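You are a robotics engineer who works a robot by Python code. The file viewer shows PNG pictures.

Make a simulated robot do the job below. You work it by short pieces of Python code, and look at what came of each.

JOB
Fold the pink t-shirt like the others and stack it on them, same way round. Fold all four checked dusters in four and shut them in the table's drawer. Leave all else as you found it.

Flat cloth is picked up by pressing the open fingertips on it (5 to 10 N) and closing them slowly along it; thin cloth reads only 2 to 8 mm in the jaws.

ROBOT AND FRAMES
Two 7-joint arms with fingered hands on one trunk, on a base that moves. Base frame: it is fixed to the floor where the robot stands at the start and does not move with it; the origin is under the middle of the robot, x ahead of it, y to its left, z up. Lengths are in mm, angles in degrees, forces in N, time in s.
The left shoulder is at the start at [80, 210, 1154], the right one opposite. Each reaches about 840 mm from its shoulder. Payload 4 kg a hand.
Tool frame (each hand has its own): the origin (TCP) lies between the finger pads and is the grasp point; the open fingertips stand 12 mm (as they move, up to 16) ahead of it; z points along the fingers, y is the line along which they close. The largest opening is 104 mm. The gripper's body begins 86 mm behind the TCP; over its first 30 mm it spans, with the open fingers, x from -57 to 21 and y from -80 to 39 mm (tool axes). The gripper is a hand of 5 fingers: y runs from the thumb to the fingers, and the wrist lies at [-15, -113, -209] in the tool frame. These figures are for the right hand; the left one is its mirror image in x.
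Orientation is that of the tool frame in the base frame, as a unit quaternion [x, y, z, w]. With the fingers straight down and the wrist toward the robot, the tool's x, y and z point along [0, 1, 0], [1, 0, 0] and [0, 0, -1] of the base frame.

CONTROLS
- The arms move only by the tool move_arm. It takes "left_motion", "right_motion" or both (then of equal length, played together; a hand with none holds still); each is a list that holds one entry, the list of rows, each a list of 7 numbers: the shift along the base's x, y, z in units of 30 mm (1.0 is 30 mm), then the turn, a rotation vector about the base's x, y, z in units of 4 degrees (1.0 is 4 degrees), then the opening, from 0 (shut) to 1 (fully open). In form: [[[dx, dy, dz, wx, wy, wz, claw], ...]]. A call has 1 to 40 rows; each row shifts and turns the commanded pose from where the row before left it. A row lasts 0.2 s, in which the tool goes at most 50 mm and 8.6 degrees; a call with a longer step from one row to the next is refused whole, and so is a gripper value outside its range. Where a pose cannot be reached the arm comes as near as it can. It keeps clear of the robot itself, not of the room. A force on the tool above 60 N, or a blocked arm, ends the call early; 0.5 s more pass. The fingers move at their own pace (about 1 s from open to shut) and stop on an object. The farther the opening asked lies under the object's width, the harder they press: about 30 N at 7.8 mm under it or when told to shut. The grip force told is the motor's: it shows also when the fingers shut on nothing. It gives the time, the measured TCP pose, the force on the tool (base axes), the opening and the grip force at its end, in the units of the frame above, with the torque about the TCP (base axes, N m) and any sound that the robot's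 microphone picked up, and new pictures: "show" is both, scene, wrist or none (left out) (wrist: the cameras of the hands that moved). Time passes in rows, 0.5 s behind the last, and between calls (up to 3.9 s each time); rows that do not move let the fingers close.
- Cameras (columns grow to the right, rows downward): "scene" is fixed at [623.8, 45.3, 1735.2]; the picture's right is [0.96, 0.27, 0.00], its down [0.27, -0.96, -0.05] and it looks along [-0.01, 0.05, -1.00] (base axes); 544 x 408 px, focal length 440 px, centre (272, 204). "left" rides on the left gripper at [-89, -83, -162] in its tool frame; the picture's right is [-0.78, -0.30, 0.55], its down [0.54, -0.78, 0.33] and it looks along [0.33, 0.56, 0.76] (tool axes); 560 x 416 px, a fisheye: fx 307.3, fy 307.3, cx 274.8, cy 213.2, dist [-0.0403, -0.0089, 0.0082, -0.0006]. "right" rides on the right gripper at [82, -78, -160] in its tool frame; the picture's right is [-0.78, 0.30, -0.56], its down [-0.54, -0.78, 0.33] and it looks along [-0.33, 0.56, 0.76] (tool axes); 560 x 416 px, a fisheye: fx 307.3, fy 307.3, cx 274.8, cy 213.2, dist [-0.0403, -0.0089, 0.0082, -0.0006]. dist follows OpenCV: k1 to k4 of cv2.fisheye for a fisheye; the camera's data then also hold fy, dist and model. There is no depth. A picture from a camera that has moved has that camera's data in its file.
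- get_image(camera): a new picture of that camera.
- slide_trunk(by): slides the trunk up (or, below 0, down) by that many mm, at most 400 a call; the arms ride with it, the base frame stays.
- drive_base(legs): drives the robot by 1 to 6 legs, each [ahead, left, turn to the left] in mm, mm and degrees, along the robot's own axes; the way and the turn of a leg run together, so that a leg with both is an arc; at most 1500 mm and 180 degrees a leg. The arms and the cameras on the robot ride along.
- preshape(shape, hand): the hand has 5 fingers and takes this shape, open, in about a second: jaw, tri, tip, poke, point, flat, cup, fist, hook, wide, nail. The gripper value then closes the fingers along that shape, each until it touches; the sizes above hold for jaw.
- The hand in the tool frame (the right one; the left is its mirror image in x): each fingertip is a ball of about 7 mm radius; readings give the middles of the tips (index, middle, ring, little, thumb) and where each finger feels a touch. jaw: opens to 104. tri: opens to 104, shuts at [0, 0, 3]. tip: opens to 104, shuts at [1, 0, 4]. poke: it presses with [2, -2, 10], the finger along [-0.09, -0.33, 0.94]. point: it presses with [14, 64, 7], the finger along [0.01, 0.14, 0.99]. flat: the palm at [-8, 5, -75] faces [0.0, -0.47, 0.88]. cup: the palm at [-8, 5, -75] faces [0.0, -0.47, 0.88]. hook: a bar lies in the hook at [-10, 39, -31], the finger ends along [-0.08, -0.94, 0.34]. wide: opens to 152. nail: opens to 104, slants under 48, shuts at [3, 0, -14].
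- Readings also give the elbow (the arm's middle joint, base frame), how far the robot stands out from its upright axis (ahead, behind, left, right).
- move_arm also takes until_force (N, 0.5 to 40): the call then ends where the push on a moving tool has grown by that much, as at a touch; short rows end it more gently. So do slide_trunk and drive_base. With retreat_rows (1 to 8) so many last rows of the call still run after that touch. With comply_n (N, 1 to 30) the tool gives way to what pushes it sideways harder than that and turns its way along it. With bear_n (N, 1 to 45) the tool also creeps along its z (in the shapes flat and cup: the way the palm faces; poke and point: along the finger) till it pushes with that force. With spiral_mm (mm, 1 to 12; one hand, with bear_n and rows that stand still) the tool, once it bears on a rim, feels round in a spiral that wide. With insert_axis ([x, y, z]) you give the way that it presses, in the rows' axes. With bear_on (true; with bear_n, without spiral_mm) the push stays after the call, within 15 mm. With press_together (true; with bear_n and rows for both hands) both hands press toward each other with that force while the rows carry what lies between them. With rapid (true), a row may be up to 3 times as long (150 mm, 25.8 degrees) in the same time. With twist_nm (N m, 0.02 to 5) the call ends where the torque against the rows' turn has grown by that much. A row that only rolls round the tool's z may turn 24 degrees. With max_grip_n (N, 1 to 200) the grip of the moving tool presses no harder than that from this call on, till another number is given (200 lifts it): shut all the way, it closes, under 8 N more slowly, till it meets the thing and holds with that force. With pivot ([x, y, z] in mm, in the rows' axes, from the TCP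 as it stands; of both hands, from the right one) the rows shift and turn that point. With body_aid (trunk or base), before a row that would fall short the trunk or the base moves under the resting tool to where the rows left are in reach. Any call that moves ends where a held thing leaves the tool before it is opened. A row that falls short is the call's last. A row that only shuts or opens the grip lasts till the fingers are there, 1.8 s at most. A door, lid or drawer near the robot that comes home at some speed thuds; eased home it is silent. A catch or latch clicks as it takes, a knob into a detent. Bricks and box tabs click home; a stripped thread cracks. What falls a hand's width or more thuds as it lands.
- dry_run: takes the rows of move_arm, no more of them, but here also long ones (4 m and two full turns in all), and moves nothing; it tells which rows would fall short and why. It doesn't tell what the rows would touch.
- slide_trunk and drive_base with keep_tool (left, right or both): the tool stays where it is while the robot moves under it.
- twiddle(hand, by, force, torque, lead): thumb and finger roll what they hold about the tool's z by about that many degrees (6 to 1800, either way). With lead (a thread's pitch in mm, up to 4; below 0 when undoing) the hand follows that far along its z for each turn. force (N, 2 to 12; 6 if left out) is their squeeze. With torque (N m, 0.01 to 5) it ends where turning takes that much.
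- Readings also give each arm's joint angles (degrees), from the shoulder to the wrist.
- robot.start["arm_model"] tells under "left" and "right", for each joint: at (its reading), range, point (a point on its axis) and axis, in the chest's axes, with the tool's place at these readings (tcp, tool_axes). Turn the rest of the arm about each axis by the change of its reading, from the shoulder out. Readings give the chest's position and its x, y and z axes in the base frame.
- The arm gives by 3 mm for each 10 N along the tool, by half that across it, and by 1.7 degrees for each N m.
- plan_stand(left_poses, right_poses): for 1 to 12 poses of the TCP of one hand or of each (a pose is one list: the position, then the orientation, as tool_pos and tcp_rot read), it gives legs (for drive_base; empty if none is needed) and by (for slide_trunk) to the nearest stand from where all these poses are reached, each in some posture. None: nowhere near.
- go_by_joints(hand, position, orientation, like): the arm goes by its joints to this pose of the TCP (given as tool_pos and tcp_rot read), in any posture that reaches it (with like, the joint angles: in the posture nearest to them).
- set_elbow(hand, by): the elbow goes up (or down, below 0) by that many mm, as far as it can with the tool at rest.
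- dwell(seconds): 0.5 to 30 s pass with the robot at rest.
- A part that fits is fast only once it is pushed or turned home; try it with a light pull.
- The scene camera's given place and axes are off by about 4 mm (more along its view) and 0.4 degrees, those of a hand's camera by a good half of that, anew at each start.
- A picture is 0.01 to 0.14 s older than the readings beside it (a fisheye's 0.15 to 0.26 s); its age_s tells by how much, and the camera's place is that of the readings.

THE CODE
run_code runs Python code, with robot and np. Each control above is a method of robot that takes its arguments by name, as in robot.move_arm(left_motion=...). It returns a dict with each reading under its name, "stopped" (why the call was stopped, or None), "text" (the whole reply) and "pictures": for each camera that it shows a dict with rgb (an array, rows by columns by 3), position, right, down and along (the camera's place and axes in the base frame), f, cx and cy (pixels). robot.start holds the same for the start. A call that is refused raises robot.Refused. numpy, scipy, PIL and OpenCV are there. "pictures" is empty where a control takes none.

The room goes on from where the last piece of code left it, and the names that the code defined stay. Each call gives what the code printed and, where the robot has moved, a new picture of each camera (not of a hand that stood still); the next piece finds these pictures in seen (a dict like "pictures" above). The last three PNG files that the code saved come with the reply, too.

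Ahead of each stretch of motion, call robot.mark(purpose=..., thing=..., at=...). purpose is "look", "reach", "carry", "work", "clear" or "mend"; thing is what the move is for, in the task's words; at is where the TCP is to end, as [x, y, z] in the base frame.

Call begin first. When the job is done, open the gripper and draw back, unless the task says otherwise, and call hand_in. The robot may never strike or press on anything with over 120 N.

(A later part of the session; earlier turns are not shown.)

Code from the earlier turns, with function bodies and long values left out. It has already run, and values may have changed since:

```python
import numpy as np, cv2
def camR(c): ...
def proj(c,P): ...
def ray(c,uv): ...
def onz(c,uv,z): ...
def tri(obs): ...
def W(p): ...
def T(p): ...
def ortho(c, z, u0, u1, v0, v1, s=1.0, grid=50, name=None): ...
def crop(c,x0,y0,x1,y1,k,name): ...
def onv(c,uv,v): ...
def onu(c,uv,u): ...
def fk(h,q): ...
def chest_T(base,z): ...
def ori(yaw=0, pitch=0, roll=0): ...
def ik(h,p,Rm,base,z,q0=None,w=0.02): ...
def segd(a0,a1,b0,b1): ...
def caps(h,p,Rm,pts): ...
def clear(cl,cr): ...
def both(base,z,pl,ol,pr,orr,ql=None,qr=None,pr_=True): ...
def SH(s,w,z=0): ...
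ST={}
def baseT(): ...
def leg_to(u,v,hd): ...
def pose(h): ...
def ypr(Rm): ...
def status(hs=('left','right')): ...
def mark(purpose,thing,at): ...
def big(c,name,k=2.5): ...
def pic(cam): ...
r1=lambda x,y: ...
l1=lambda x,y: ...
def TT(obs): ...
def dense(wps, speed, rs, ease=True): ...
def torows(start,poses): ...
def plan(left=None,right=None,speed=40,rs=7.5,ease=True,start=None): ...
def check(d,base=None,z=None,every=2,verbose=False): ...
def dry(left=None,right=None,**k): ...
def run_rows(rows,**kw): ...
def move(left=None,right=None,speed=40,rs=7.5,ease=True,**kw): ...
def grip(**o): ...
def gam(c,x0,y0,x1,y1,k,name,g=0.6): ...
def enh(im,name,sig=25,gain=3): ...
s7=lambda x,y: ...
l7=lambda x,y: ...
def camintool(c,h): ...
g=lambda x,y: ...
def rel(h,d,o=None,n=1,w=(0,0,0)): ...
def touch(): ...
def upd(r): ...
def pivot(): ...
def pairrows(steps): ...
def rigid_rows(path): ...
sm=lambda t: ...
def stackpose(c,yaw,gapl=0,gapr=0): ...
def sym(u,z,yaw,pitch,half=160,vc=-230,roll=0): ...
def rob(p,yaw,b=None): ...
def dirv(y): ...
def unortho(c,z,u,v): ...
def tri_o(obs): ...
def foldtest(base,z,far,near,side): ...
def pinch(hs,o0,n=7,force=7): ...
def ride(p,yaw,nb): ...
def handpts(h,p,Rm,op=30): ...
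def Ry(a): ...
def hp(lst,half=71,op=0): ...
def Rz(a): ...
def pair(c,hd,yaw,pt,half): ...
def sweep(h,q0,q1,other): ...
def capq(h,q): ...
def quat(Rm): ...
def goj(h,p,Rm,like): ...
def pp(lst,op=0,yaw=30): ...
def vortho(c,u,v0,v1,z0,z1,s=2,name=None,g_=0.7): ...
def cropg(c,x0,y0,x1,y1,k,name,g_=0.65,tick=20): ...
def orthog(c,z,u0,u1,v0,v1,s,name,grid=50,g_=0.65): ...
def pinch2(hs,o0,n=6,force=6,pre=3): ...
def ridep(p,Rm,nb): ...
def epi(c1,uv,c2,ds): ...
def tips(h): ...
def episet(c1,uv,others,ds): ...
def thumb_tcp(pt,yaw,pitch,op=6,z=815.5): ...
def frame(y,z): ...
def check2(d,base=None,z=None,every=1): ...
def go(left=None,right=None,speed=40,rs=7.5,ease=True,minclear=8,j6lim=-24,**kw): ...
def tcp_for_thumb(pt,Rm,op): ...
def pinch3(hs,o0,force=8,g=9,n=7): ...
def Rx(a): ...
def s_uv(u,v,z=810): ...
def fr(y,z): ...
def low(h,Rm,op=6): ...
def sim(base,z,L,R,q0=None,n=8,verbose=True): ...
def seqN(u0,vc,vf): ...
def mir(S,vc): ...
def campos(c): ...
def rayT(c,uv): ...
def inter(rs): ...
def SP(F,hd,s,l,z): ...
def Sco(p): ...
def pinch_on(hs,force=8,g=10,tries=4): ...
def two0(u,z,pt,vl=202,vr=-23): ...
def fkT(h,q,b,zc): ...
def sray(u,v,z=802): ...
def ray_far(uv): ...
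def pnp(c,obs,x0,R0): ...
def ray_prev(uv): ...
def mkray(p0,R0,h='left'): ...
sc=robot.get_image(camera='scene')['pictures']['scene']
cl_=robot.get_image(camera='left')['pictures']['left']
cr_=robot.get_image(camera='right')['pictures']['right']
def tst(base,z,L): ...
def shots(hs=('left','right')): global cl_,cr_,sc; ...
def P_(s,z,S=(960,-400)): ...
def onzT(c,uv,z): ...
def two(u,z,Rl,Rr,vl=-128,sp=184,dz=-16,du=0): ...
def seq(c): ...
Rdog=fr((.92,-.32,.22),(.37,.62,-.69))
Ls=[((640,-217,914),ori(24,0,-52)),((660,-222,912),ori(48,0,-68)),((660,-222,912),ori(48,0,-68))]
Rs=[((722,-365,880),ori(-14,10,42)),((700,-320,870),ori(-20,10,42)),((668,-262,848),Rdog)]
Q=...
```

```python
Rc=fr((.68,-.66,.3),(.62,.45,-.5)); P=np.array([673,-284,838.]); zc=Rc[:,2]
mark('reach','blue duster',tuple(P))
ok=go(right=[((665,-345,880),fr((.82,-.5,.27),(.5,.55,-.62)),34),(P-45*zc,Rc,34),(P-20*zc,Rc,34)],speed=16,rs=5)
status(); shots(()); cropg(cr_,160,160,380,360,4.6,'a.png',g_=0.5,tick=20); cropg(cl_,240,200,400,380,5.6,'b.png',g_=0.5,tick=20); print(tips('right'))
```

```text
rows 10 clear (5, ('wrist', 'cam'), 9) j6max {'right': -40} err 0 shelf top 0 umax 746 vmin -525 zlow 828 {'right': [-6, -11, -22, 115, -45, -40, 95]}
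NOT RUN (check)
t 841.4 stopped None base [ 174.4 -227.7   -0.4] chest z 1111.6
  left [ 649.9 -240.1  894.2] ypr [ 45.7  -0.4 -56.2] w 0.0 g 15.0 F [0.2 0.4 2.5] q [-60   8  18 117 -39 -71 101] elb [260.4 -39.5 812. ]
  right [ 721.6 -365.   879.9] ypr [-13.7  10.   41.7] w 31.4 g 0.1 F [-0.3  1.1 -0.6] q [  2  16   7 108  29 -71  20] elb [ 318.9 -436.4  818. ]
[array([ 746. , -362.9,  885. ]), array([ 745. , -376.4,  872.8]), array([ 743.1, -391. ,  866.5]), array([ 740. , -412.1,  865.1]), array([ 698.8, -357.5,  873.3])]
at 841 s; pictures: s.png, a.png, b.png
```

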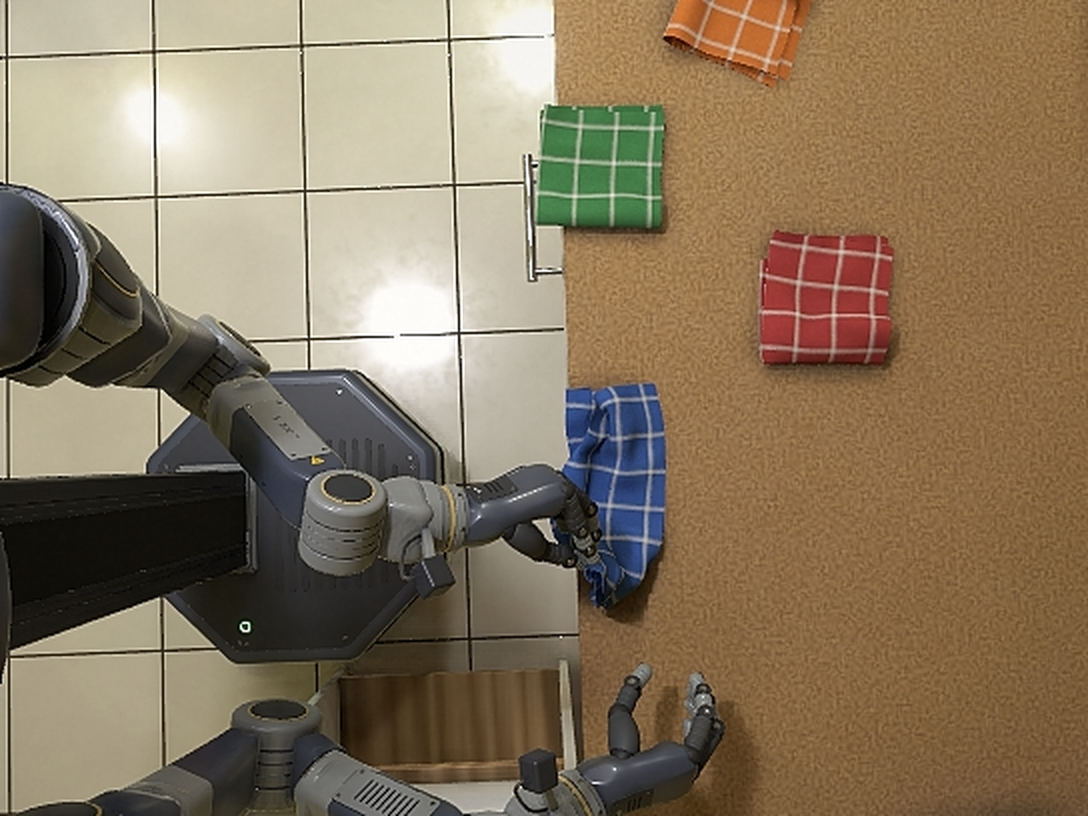

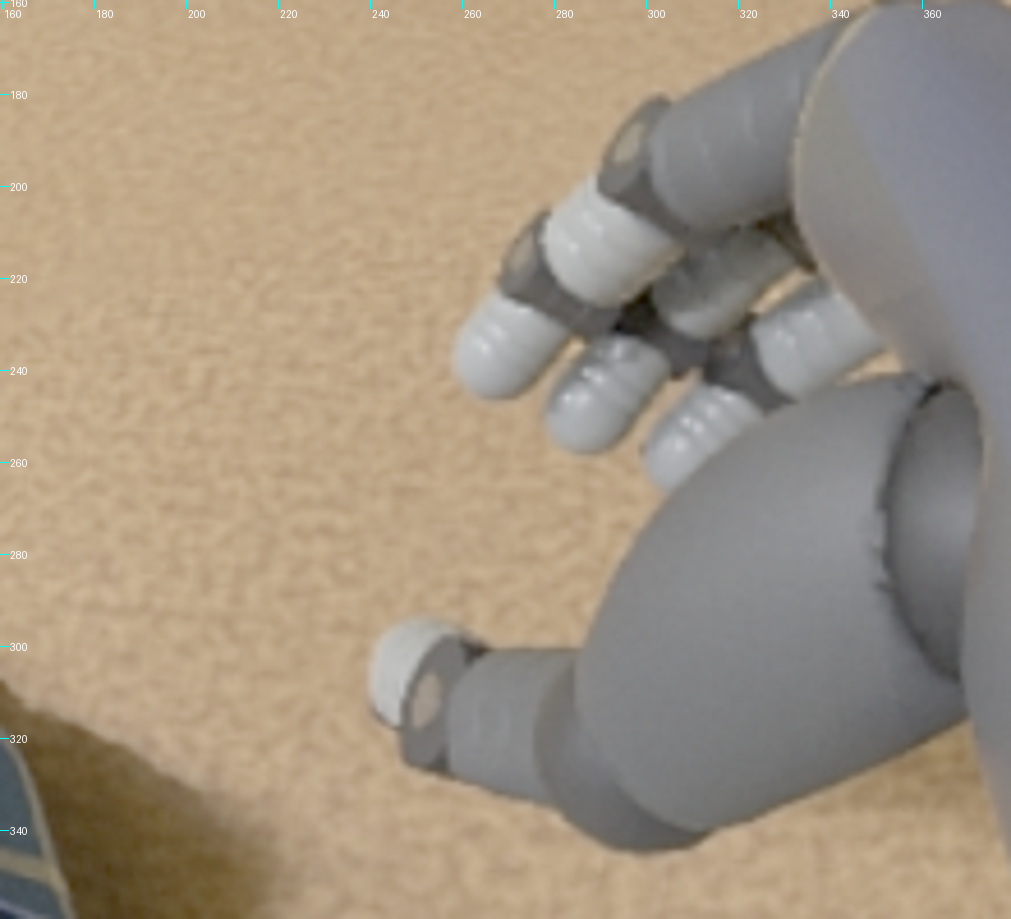

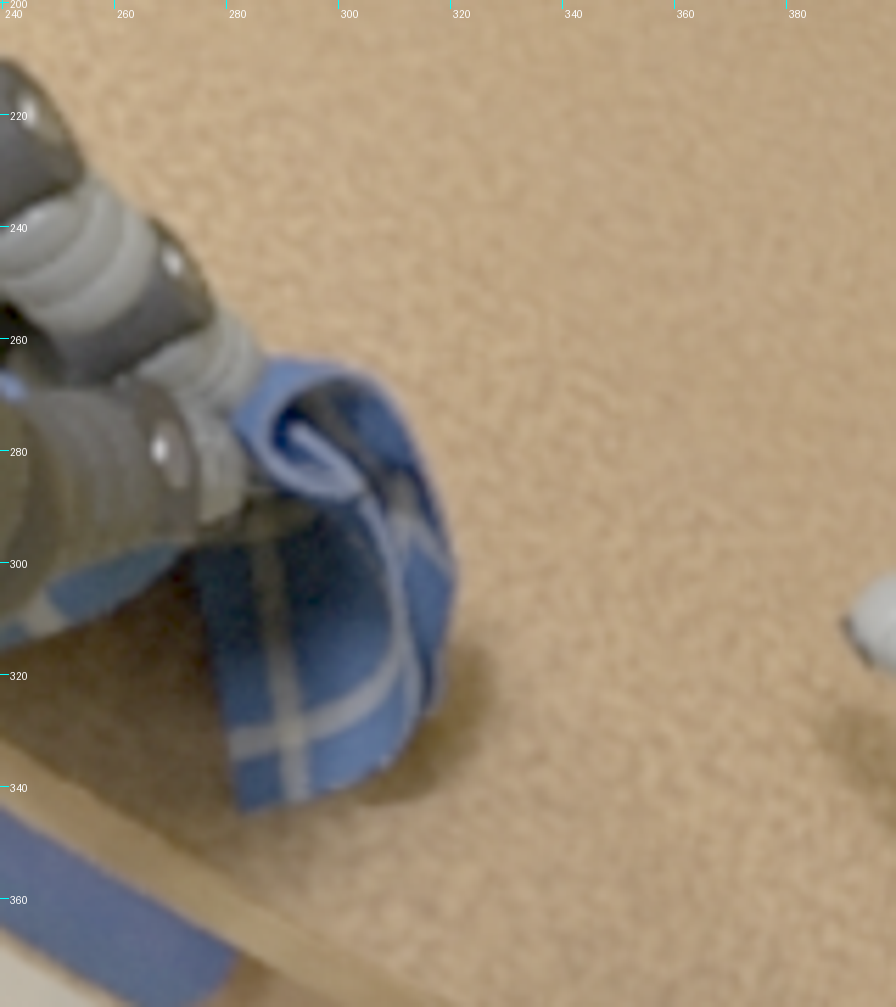

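```python
Rc=fr((.79,-.57,.22),(.5,.61,-.6)); P=np.array([672,-283,839.]); zc=Rc[:,2]
ok=go(right=[((668,-345,885),fr((.88,-.42,.22),(.43,.61,-.65)),38),(P-48*zc,Rc,38),(P-20*zc,Rc,38)],speed=16,rs=5)
status(); shots(()); cropg(cr_,160,160,380,360,4.6,'a.png',g_=0.5,tick=20); cropg(cl_,240,200,400,380,5.6,'b.png',g_=0.5,tick=20); print(tips('right'))
```

```text
rows 9 clear (21, ('fing', 'fing'), 7) j6max {'right': -45} err 0 shelf top 0 umax 746 vmin -526 zlow 832 {'right': [-9, -6, -8, 118, -8, -45, 64]}
  >> right joints allow a turn about the tool's z of: [80.0, -20.0] | stops so far: 1
t 844.3 stopped None base [ 174.4 -227.7   -0.4] chest z 1111.6
  left [ 649.5 -240.   894.4] ypr [ 46.   -0.2 -56.4] w 0.0 g 15.4 F [0.7 0.5 2.5] q [-60   8  17 117 -40 -71 102] elb [260.4 -39.5 812. ]
  right [ 662.2 -296.   851. ] ypr [-31.9  10.1  52.5] w 35.3 g 0.0 F [-2.   1.8 -0.8] q [-10  -8  -7 119  -7 -44  64] elb [ 195.  -449.1  817. ]
[array([ 686.9, -303.9,  857.4]), array([ 683.3, -314.1,  844.7]), array([ 678.4, -325.7,  833.9]), array([ 670.5, -344.3,  829.5]), array([ 640.6, -279.7,  844. ])]
at 844 s; pictures: scene, right, s.png, a.png, b.png
```

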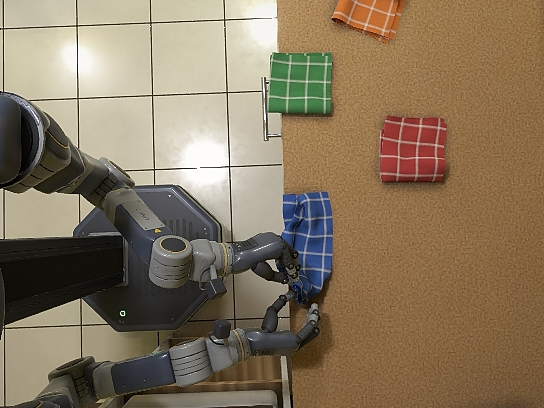

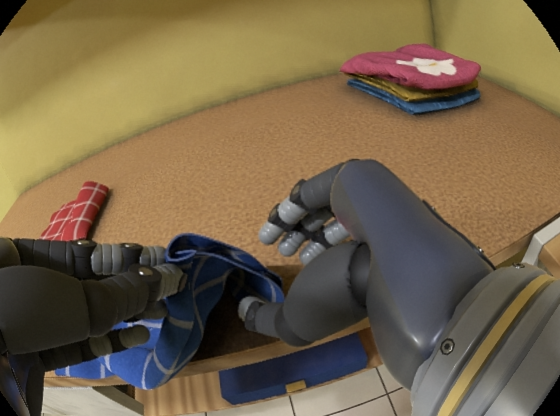

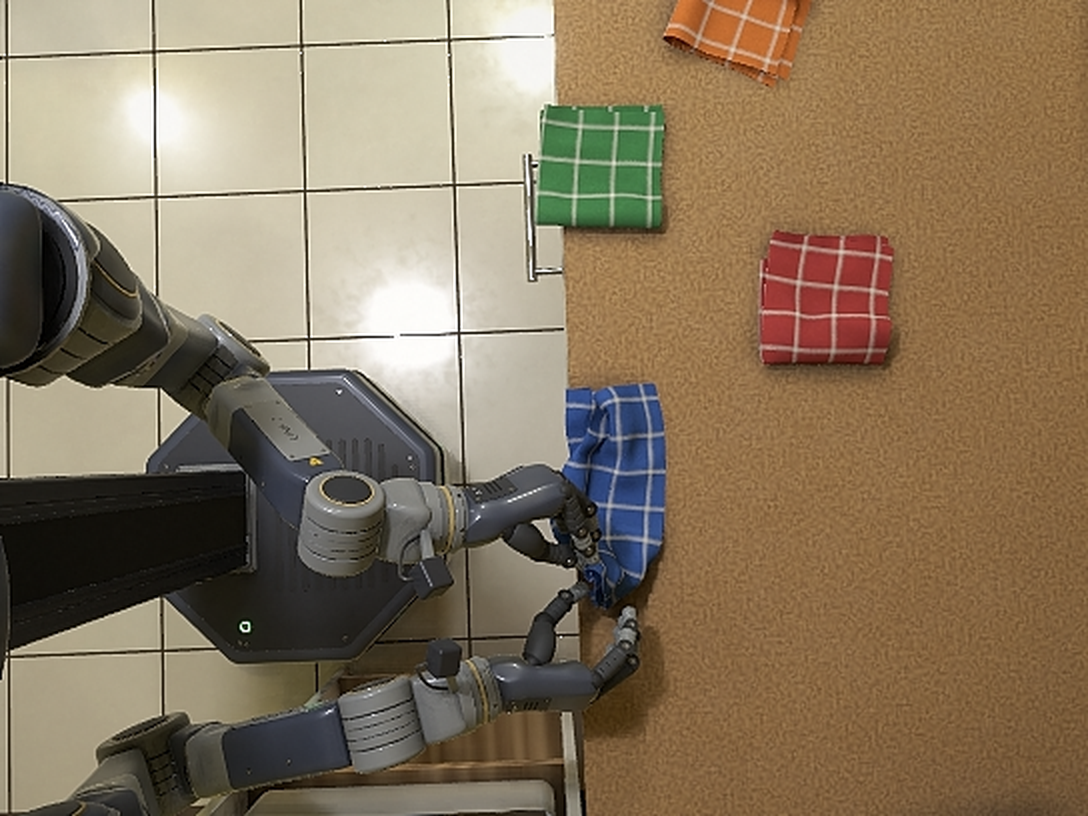

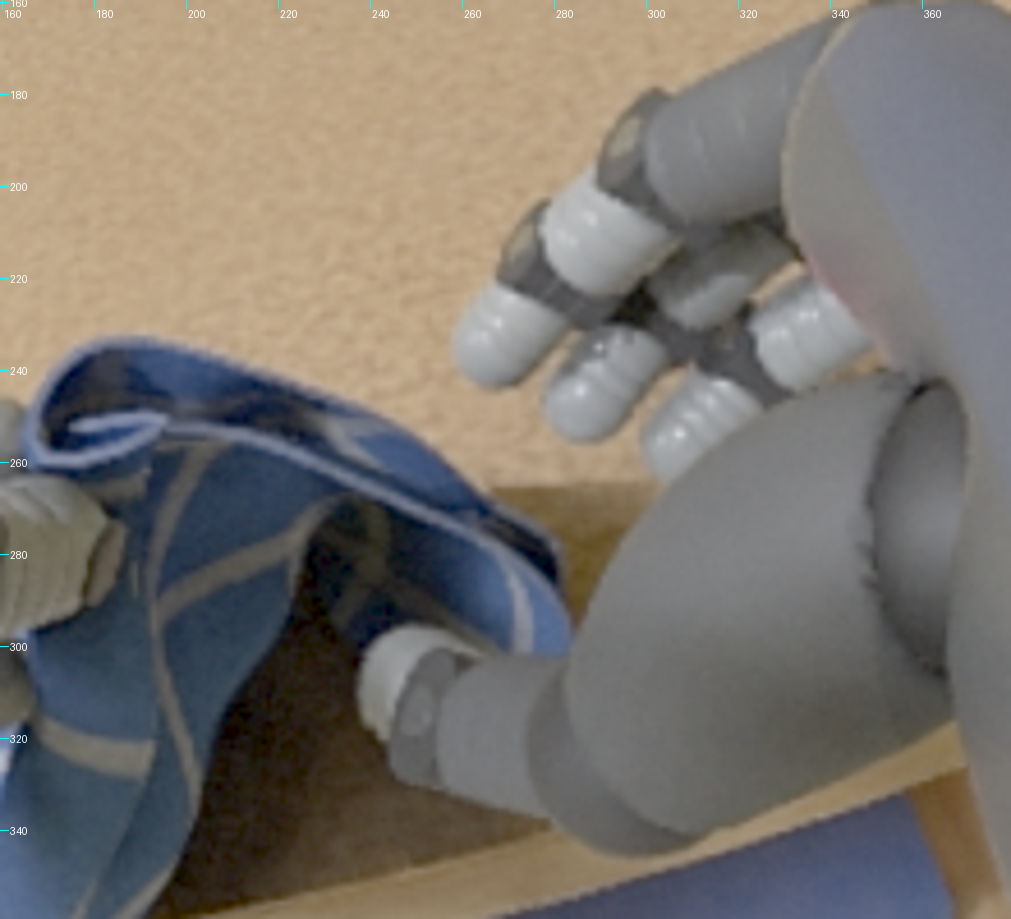

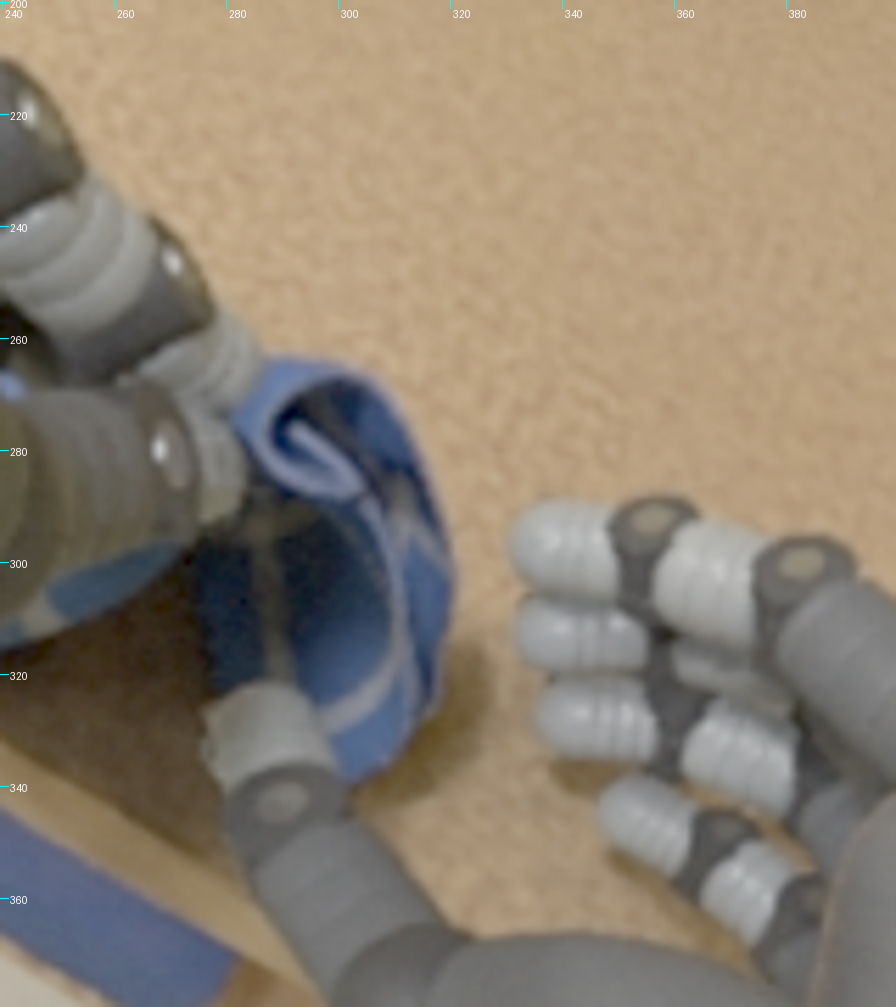

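```python
ok=go(right=[(P+2*zc,Rc,38)],speed=7)
if ok:
    grip(right=[28,18,9,0,0,0,0],max_grip_n=14); status(); print(ST['right_fingertips'])
    shots(()); cropg(cr_,140,170,360,370,4.6,'a.png',g_=0.5,tick=20); cropg(cl_,240,200,400,380,5.6,'b.png',g_=0.5,tick=20)
```

```text
rows 5 clear (22, ('fing', 'fing'), 0) j6max {'right': -43} err 0 shelf top 0 umax 699 vmin -512 zlow 819 {'right': [-11, -5, -9, 114, -11, -43, 68]}
  >> right joints allow a turn about the tool's z of: [110.0, -20.0] | stops so far: 1
  >> right joints allow a turn about the tool's z of: [110.0, -20.0] | stops so far: 1
t 848.6 stopped None base [ 174.4 -227.7   -0.4] chest z 1111.6
  left [ 649.5 -240.   894.4] ypr [ 46.   -0.2 -56.4] w 0.0 g 14.3 F [0.8 1.4 2.3] q [-60   8  17 117 -40 -71 102] elb [260.4 -39.5 812. ]
  right [ 673.3 -281.8  837.9] ypr [-31.8   9.7  51.8] w 0.0 g 13.9 F [-1.7  2.1 -0.2] q [-10  -5  -9 115 -11 -43  68] elb [ 207.  -447.7  815. ]
[[6.5, 4.7, 5.6], [-11.5, 6.0, 5.3], [-27.6, 0.3, 0.2], [-41.2, 1.3, -12.5], [0.3, -9.2, 3.9]]
at 849 s; pictures: scene, right, s.png, a.png, b.png
```

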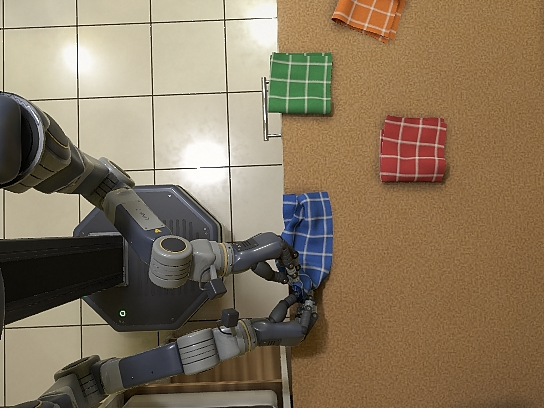

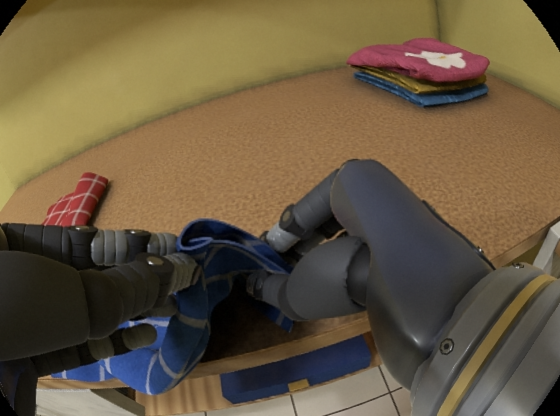

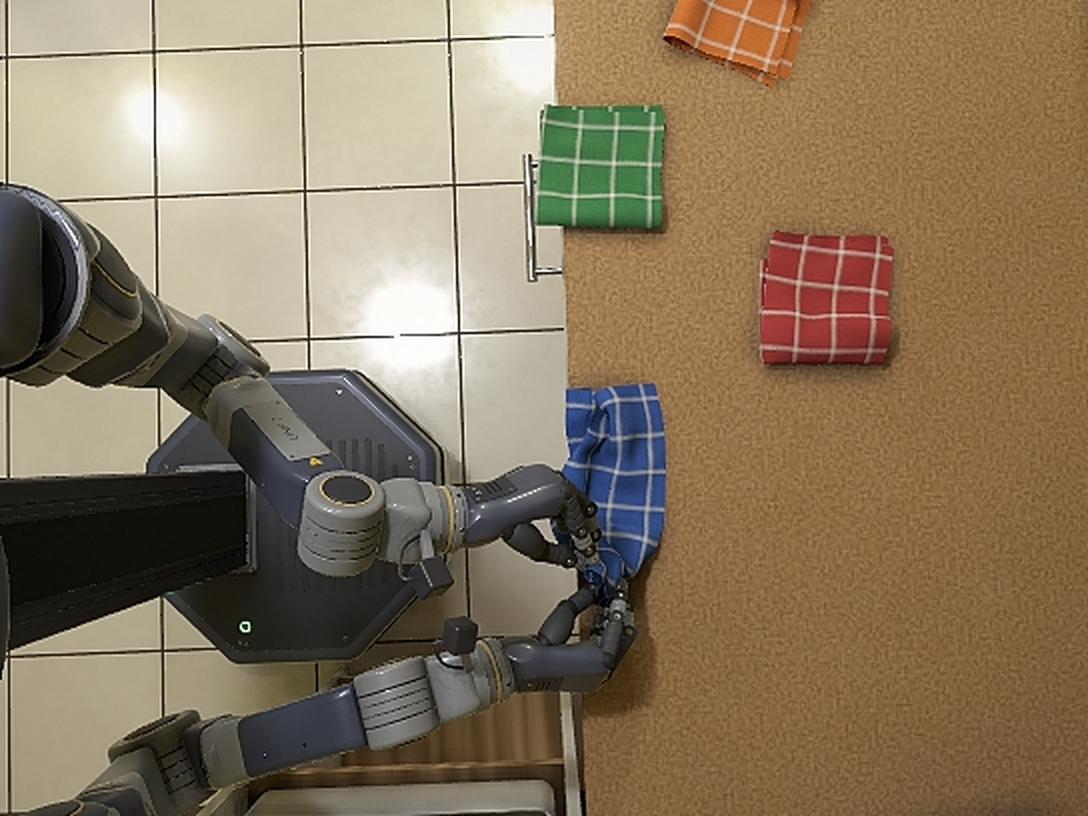

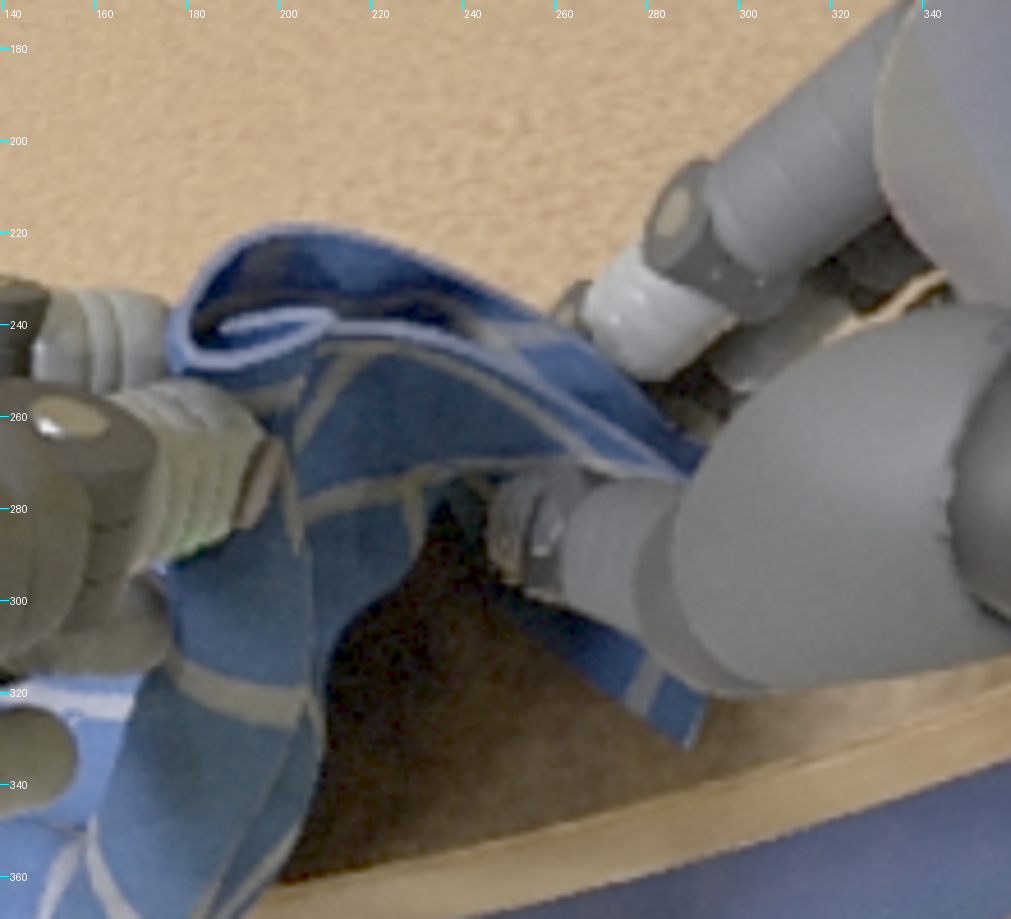

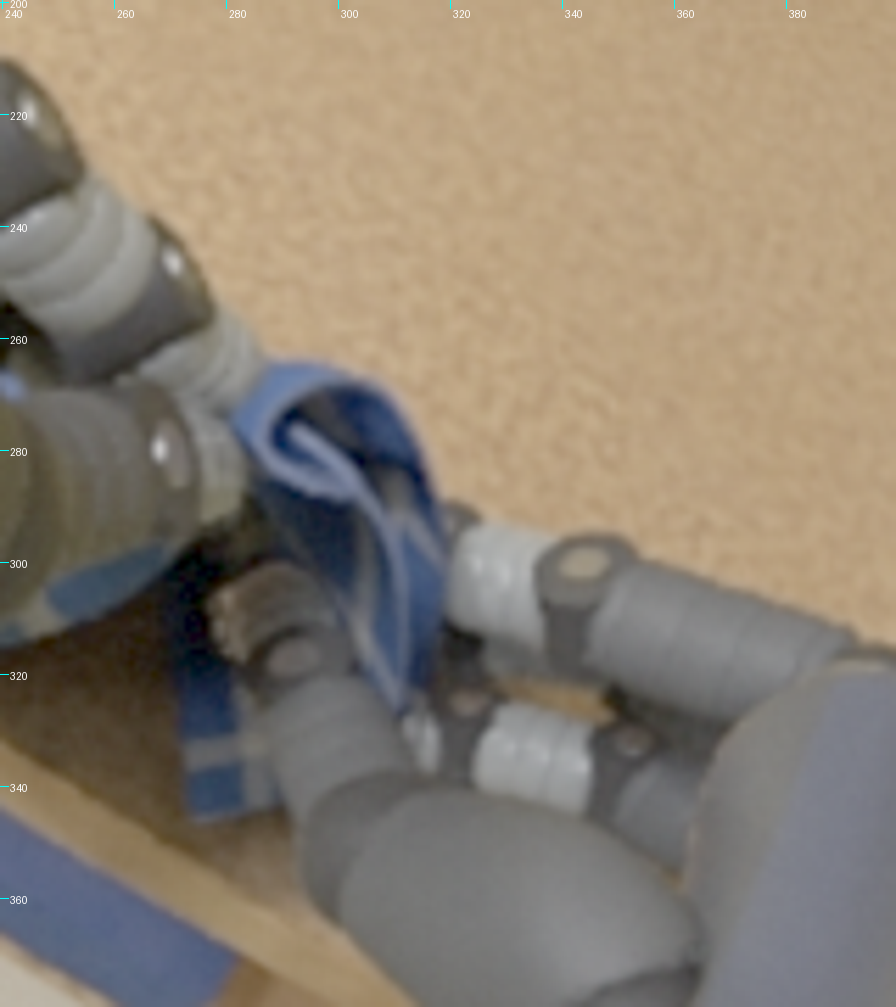

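```python
mark('work','blue duster',(658,-180,866))
ok=go(left=[((634,-238,886),ori(48,0,-55),0),((622,-226,874),ori(58,0,-53),0),((619,-178,872),Rx(-15)@ori(76,0,-55),0)],
      right=[((683,-277,852),ori(8,6,38),0),((694,-248,860),ori(46,2,16),0),((697,-182,862),ori(74,-12,-2),0)],speed=14,rs=6)
status(); shots(('left','right')); orthog(sc,815,570,790,-300,-30,4,'s.png',grid=20)
```

```text
rows 22 clear (21, ('fing', 'fing'), 2) j6max {'left': -71, 'right': -44} err 0 shelf top 0 umax 767 vmin -509 zlow 822 {'left': [-65, 7, 16, 116, -53, -93, 134], 'right': [-10, 56, -25, 68, 38, -97, -34]}
  >> left joints allow a turn about the tool's z of: [160.0, -200.0] | right joints allow a turn about the tool's z of: [90.0, -60.0] | stops so far: 1
t 853.7 stopped None base [ 174.4 -227.7   -0.4] chest z 1111.6
  left [ 619.4 -176.9  871.9] ypr [ 75.7 -14.4 -58.6] w 0.0 g 15.4 F [0.3 1.2 1.8] q [-65   7  15 117 -54 -93 134] elb [256.5 -35.1 812. ]
  right [ 696.7 -181.8  862.1] ypr [ 73.7 -12.1  -2. ] w 0.0 g 14.5 F [ 1.4 -3.  -0.9] q [-10  55 -24  70  36 -99 -34] elb [ 486.4 -401.9  925. ]
at 854 s; pictures: scene, right, left, l.png, r.png, s.png
```

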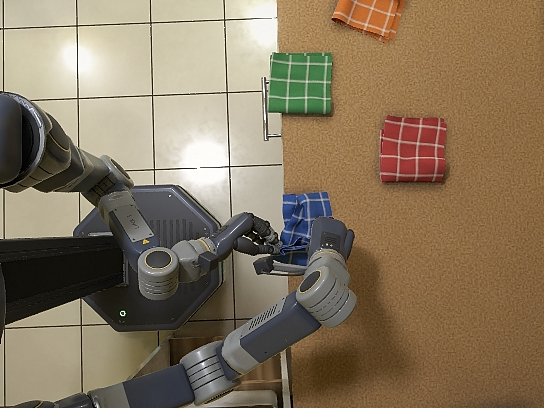

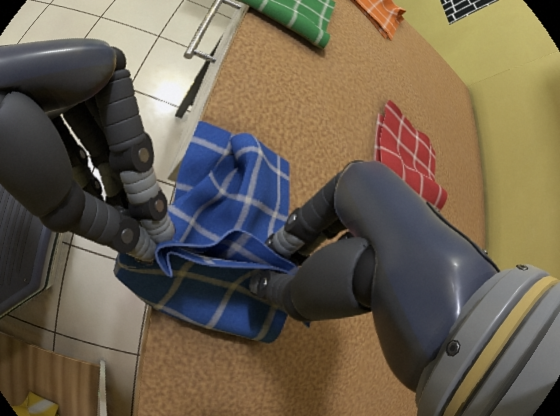

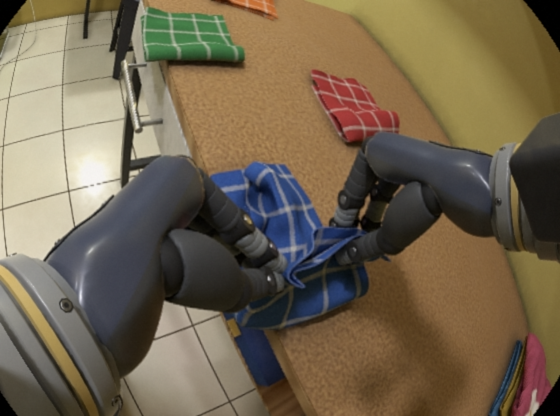

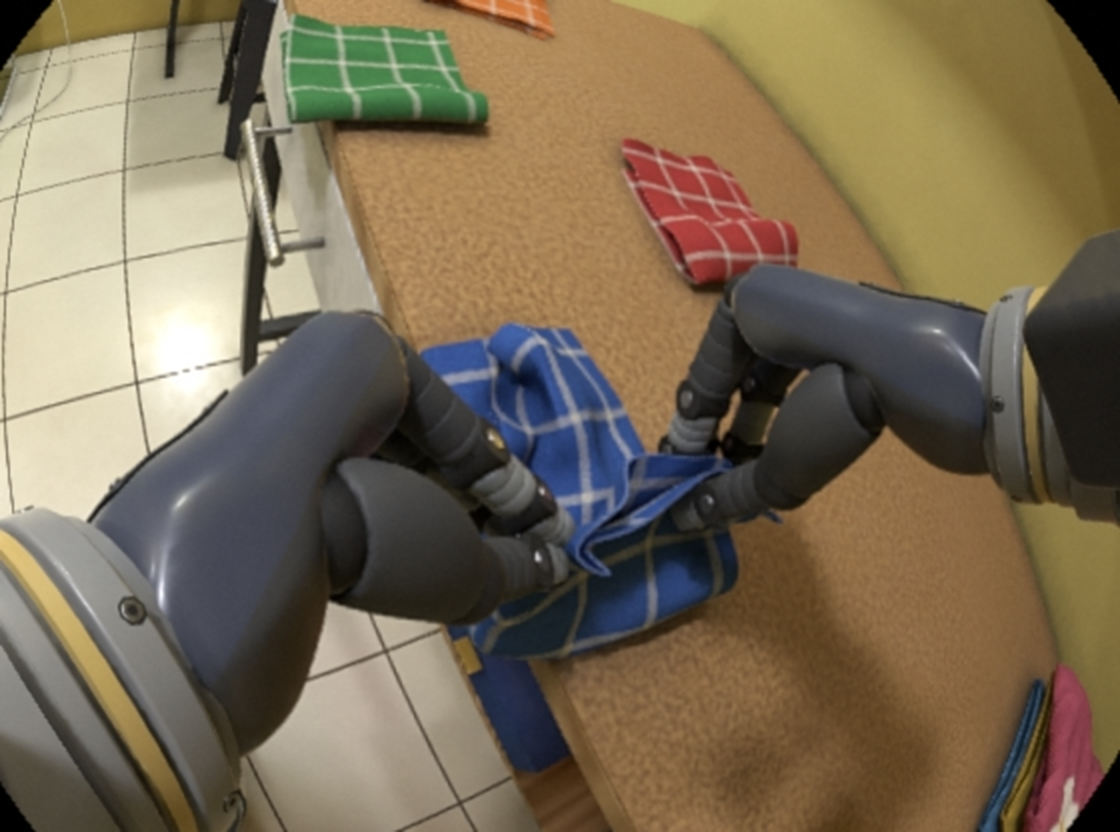

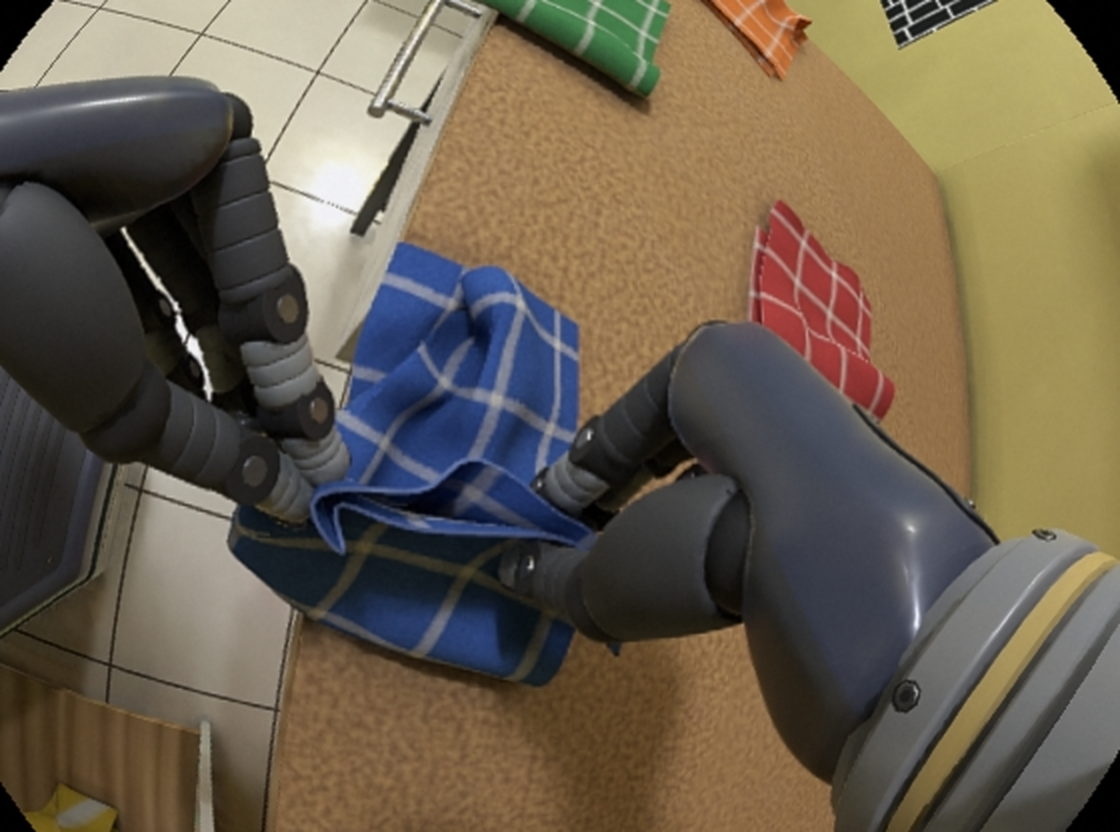

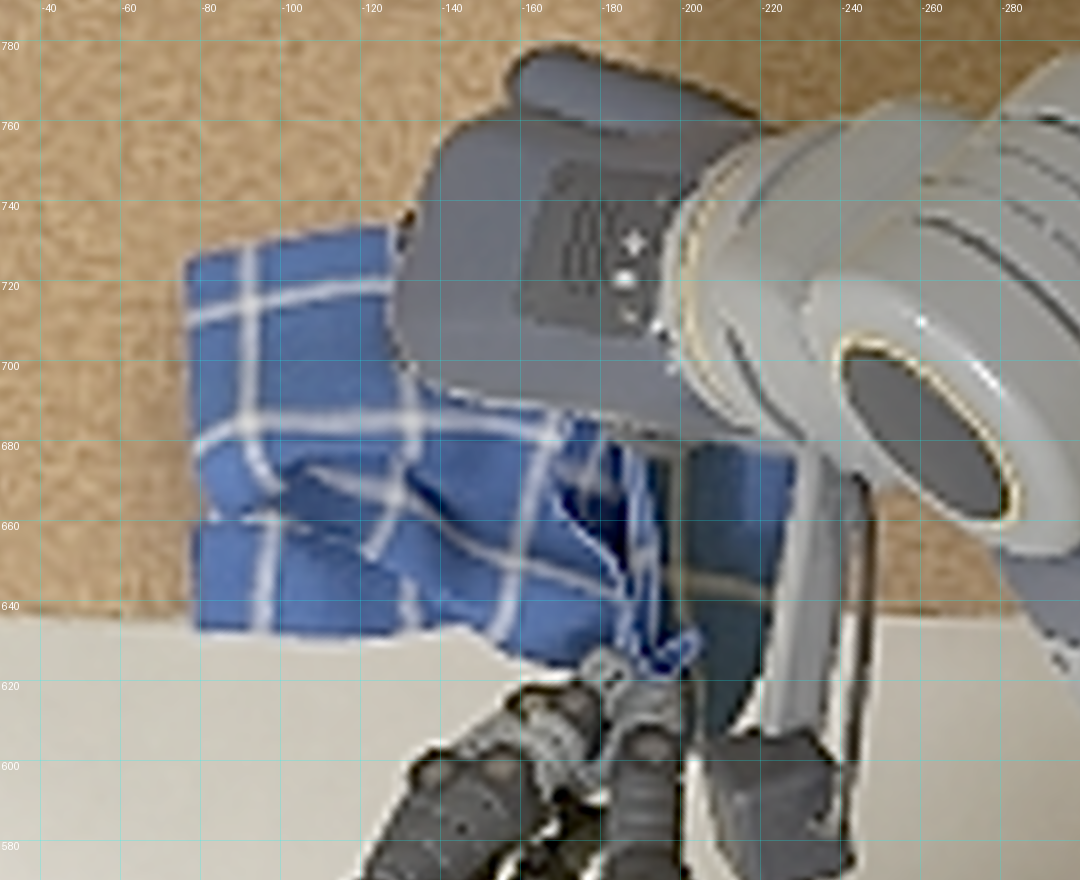

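```python
import inspect
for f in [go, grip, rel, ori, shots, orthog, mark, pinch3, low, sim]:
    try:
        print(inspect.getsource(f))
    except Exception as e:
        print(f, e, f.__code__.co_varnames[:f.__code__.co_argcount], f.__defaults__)
print(status())
print(pose('left'), pose('right'))
shots(['left','right'])
```

```text
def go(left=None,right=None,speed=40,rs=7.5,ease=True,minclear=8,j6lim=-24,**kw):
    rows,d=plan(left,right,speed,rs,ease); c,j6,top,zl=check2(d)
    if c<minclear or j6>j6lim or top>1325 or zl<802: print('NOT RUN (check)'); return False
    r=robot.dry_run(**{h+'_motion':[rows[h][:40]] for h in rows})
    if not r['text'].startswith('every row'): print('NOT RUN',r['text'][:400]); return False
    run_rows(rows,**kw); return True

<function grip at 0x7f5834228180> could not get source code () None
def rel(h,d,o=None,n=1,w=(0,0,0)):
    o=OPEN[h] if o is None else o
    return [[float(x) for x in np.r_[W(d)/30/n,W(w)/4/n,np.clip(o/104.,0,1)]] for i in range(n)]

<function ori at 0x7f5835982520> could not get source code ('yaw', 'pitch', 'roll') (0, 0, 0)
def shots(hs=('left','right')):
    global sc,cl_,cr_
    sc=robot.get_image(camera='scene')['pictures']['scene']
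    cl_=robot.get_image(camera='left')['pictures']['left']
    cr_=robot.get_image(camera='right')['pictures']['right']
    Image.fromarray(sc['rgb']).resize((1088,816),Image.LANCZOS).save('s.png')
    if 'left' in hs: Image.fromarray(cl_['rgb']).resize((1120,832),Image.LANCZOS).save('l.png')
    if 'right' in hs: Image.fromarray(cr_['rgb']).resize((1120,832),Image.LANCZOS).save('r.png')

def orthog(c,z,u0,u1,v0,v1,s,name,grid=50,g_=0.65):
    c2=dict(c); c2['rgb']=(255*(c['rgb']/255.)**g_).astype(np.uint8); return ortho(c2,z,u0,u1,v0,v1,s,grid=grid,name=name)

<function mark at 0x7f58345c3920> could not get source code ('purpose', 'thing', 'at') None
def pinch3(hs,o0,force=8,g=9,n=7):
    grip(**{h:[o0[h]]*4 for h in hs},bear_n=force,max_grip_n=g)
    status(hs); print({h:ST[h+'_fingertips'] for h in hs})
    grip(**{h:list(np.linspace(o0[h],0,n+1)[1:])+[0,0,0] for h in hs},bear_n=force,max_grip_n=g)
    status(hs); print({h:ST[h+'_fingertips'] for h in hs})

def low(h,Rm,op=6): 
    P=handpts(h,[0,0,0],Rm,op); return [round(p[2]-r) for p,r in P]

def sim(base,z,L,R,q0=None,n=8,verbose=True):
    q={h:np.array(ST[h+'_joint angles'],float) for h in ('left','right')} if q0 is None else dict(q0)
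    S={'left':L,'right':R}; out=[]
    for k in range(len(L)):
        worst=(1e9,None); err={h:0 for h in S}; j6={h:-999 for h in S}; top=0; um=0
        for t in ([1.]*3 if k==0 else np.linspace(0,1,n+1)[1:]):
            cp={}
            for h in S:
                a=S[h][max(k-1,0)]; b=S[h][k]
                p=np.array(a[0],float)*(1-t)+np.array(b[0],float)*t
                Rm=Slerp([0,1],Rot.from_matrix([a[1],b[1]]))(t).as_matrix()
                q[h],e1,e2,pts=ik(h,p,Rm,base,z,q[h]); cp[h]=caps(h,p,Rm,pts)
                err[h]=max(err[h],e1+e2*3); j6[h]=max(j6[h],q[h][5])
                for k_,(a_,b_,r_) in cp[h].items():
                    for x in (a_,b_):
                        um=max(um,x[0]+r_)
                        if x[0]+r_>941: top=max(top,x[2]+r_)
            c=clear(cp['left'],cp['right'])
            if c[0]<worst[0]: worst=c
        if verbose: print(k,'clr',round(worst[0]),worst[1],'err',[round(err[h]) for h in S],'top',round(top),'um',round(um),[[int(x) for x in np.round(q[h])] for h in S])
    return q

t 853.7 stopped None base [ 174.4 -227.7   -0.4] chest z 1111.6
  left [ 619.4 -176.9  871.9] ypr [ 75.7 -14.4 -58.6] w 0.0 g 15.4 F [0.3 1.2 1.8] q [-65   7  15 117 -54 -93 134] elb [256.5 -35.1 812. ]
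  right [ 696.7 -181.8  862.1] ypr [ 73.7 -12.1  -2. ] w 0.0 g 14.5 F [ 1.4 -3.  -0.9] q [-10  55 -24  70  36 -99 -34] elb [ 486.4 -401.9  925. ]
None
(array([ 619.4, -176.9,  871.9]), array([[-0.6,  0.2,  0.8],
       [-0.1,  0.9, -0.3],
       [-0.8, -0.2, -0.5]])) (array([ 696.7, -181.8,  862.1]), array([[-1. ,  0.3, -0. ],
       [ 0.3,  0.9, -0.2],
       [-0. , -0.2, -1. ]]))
at 858 s; pictures: s.png, l.png, r.png
```

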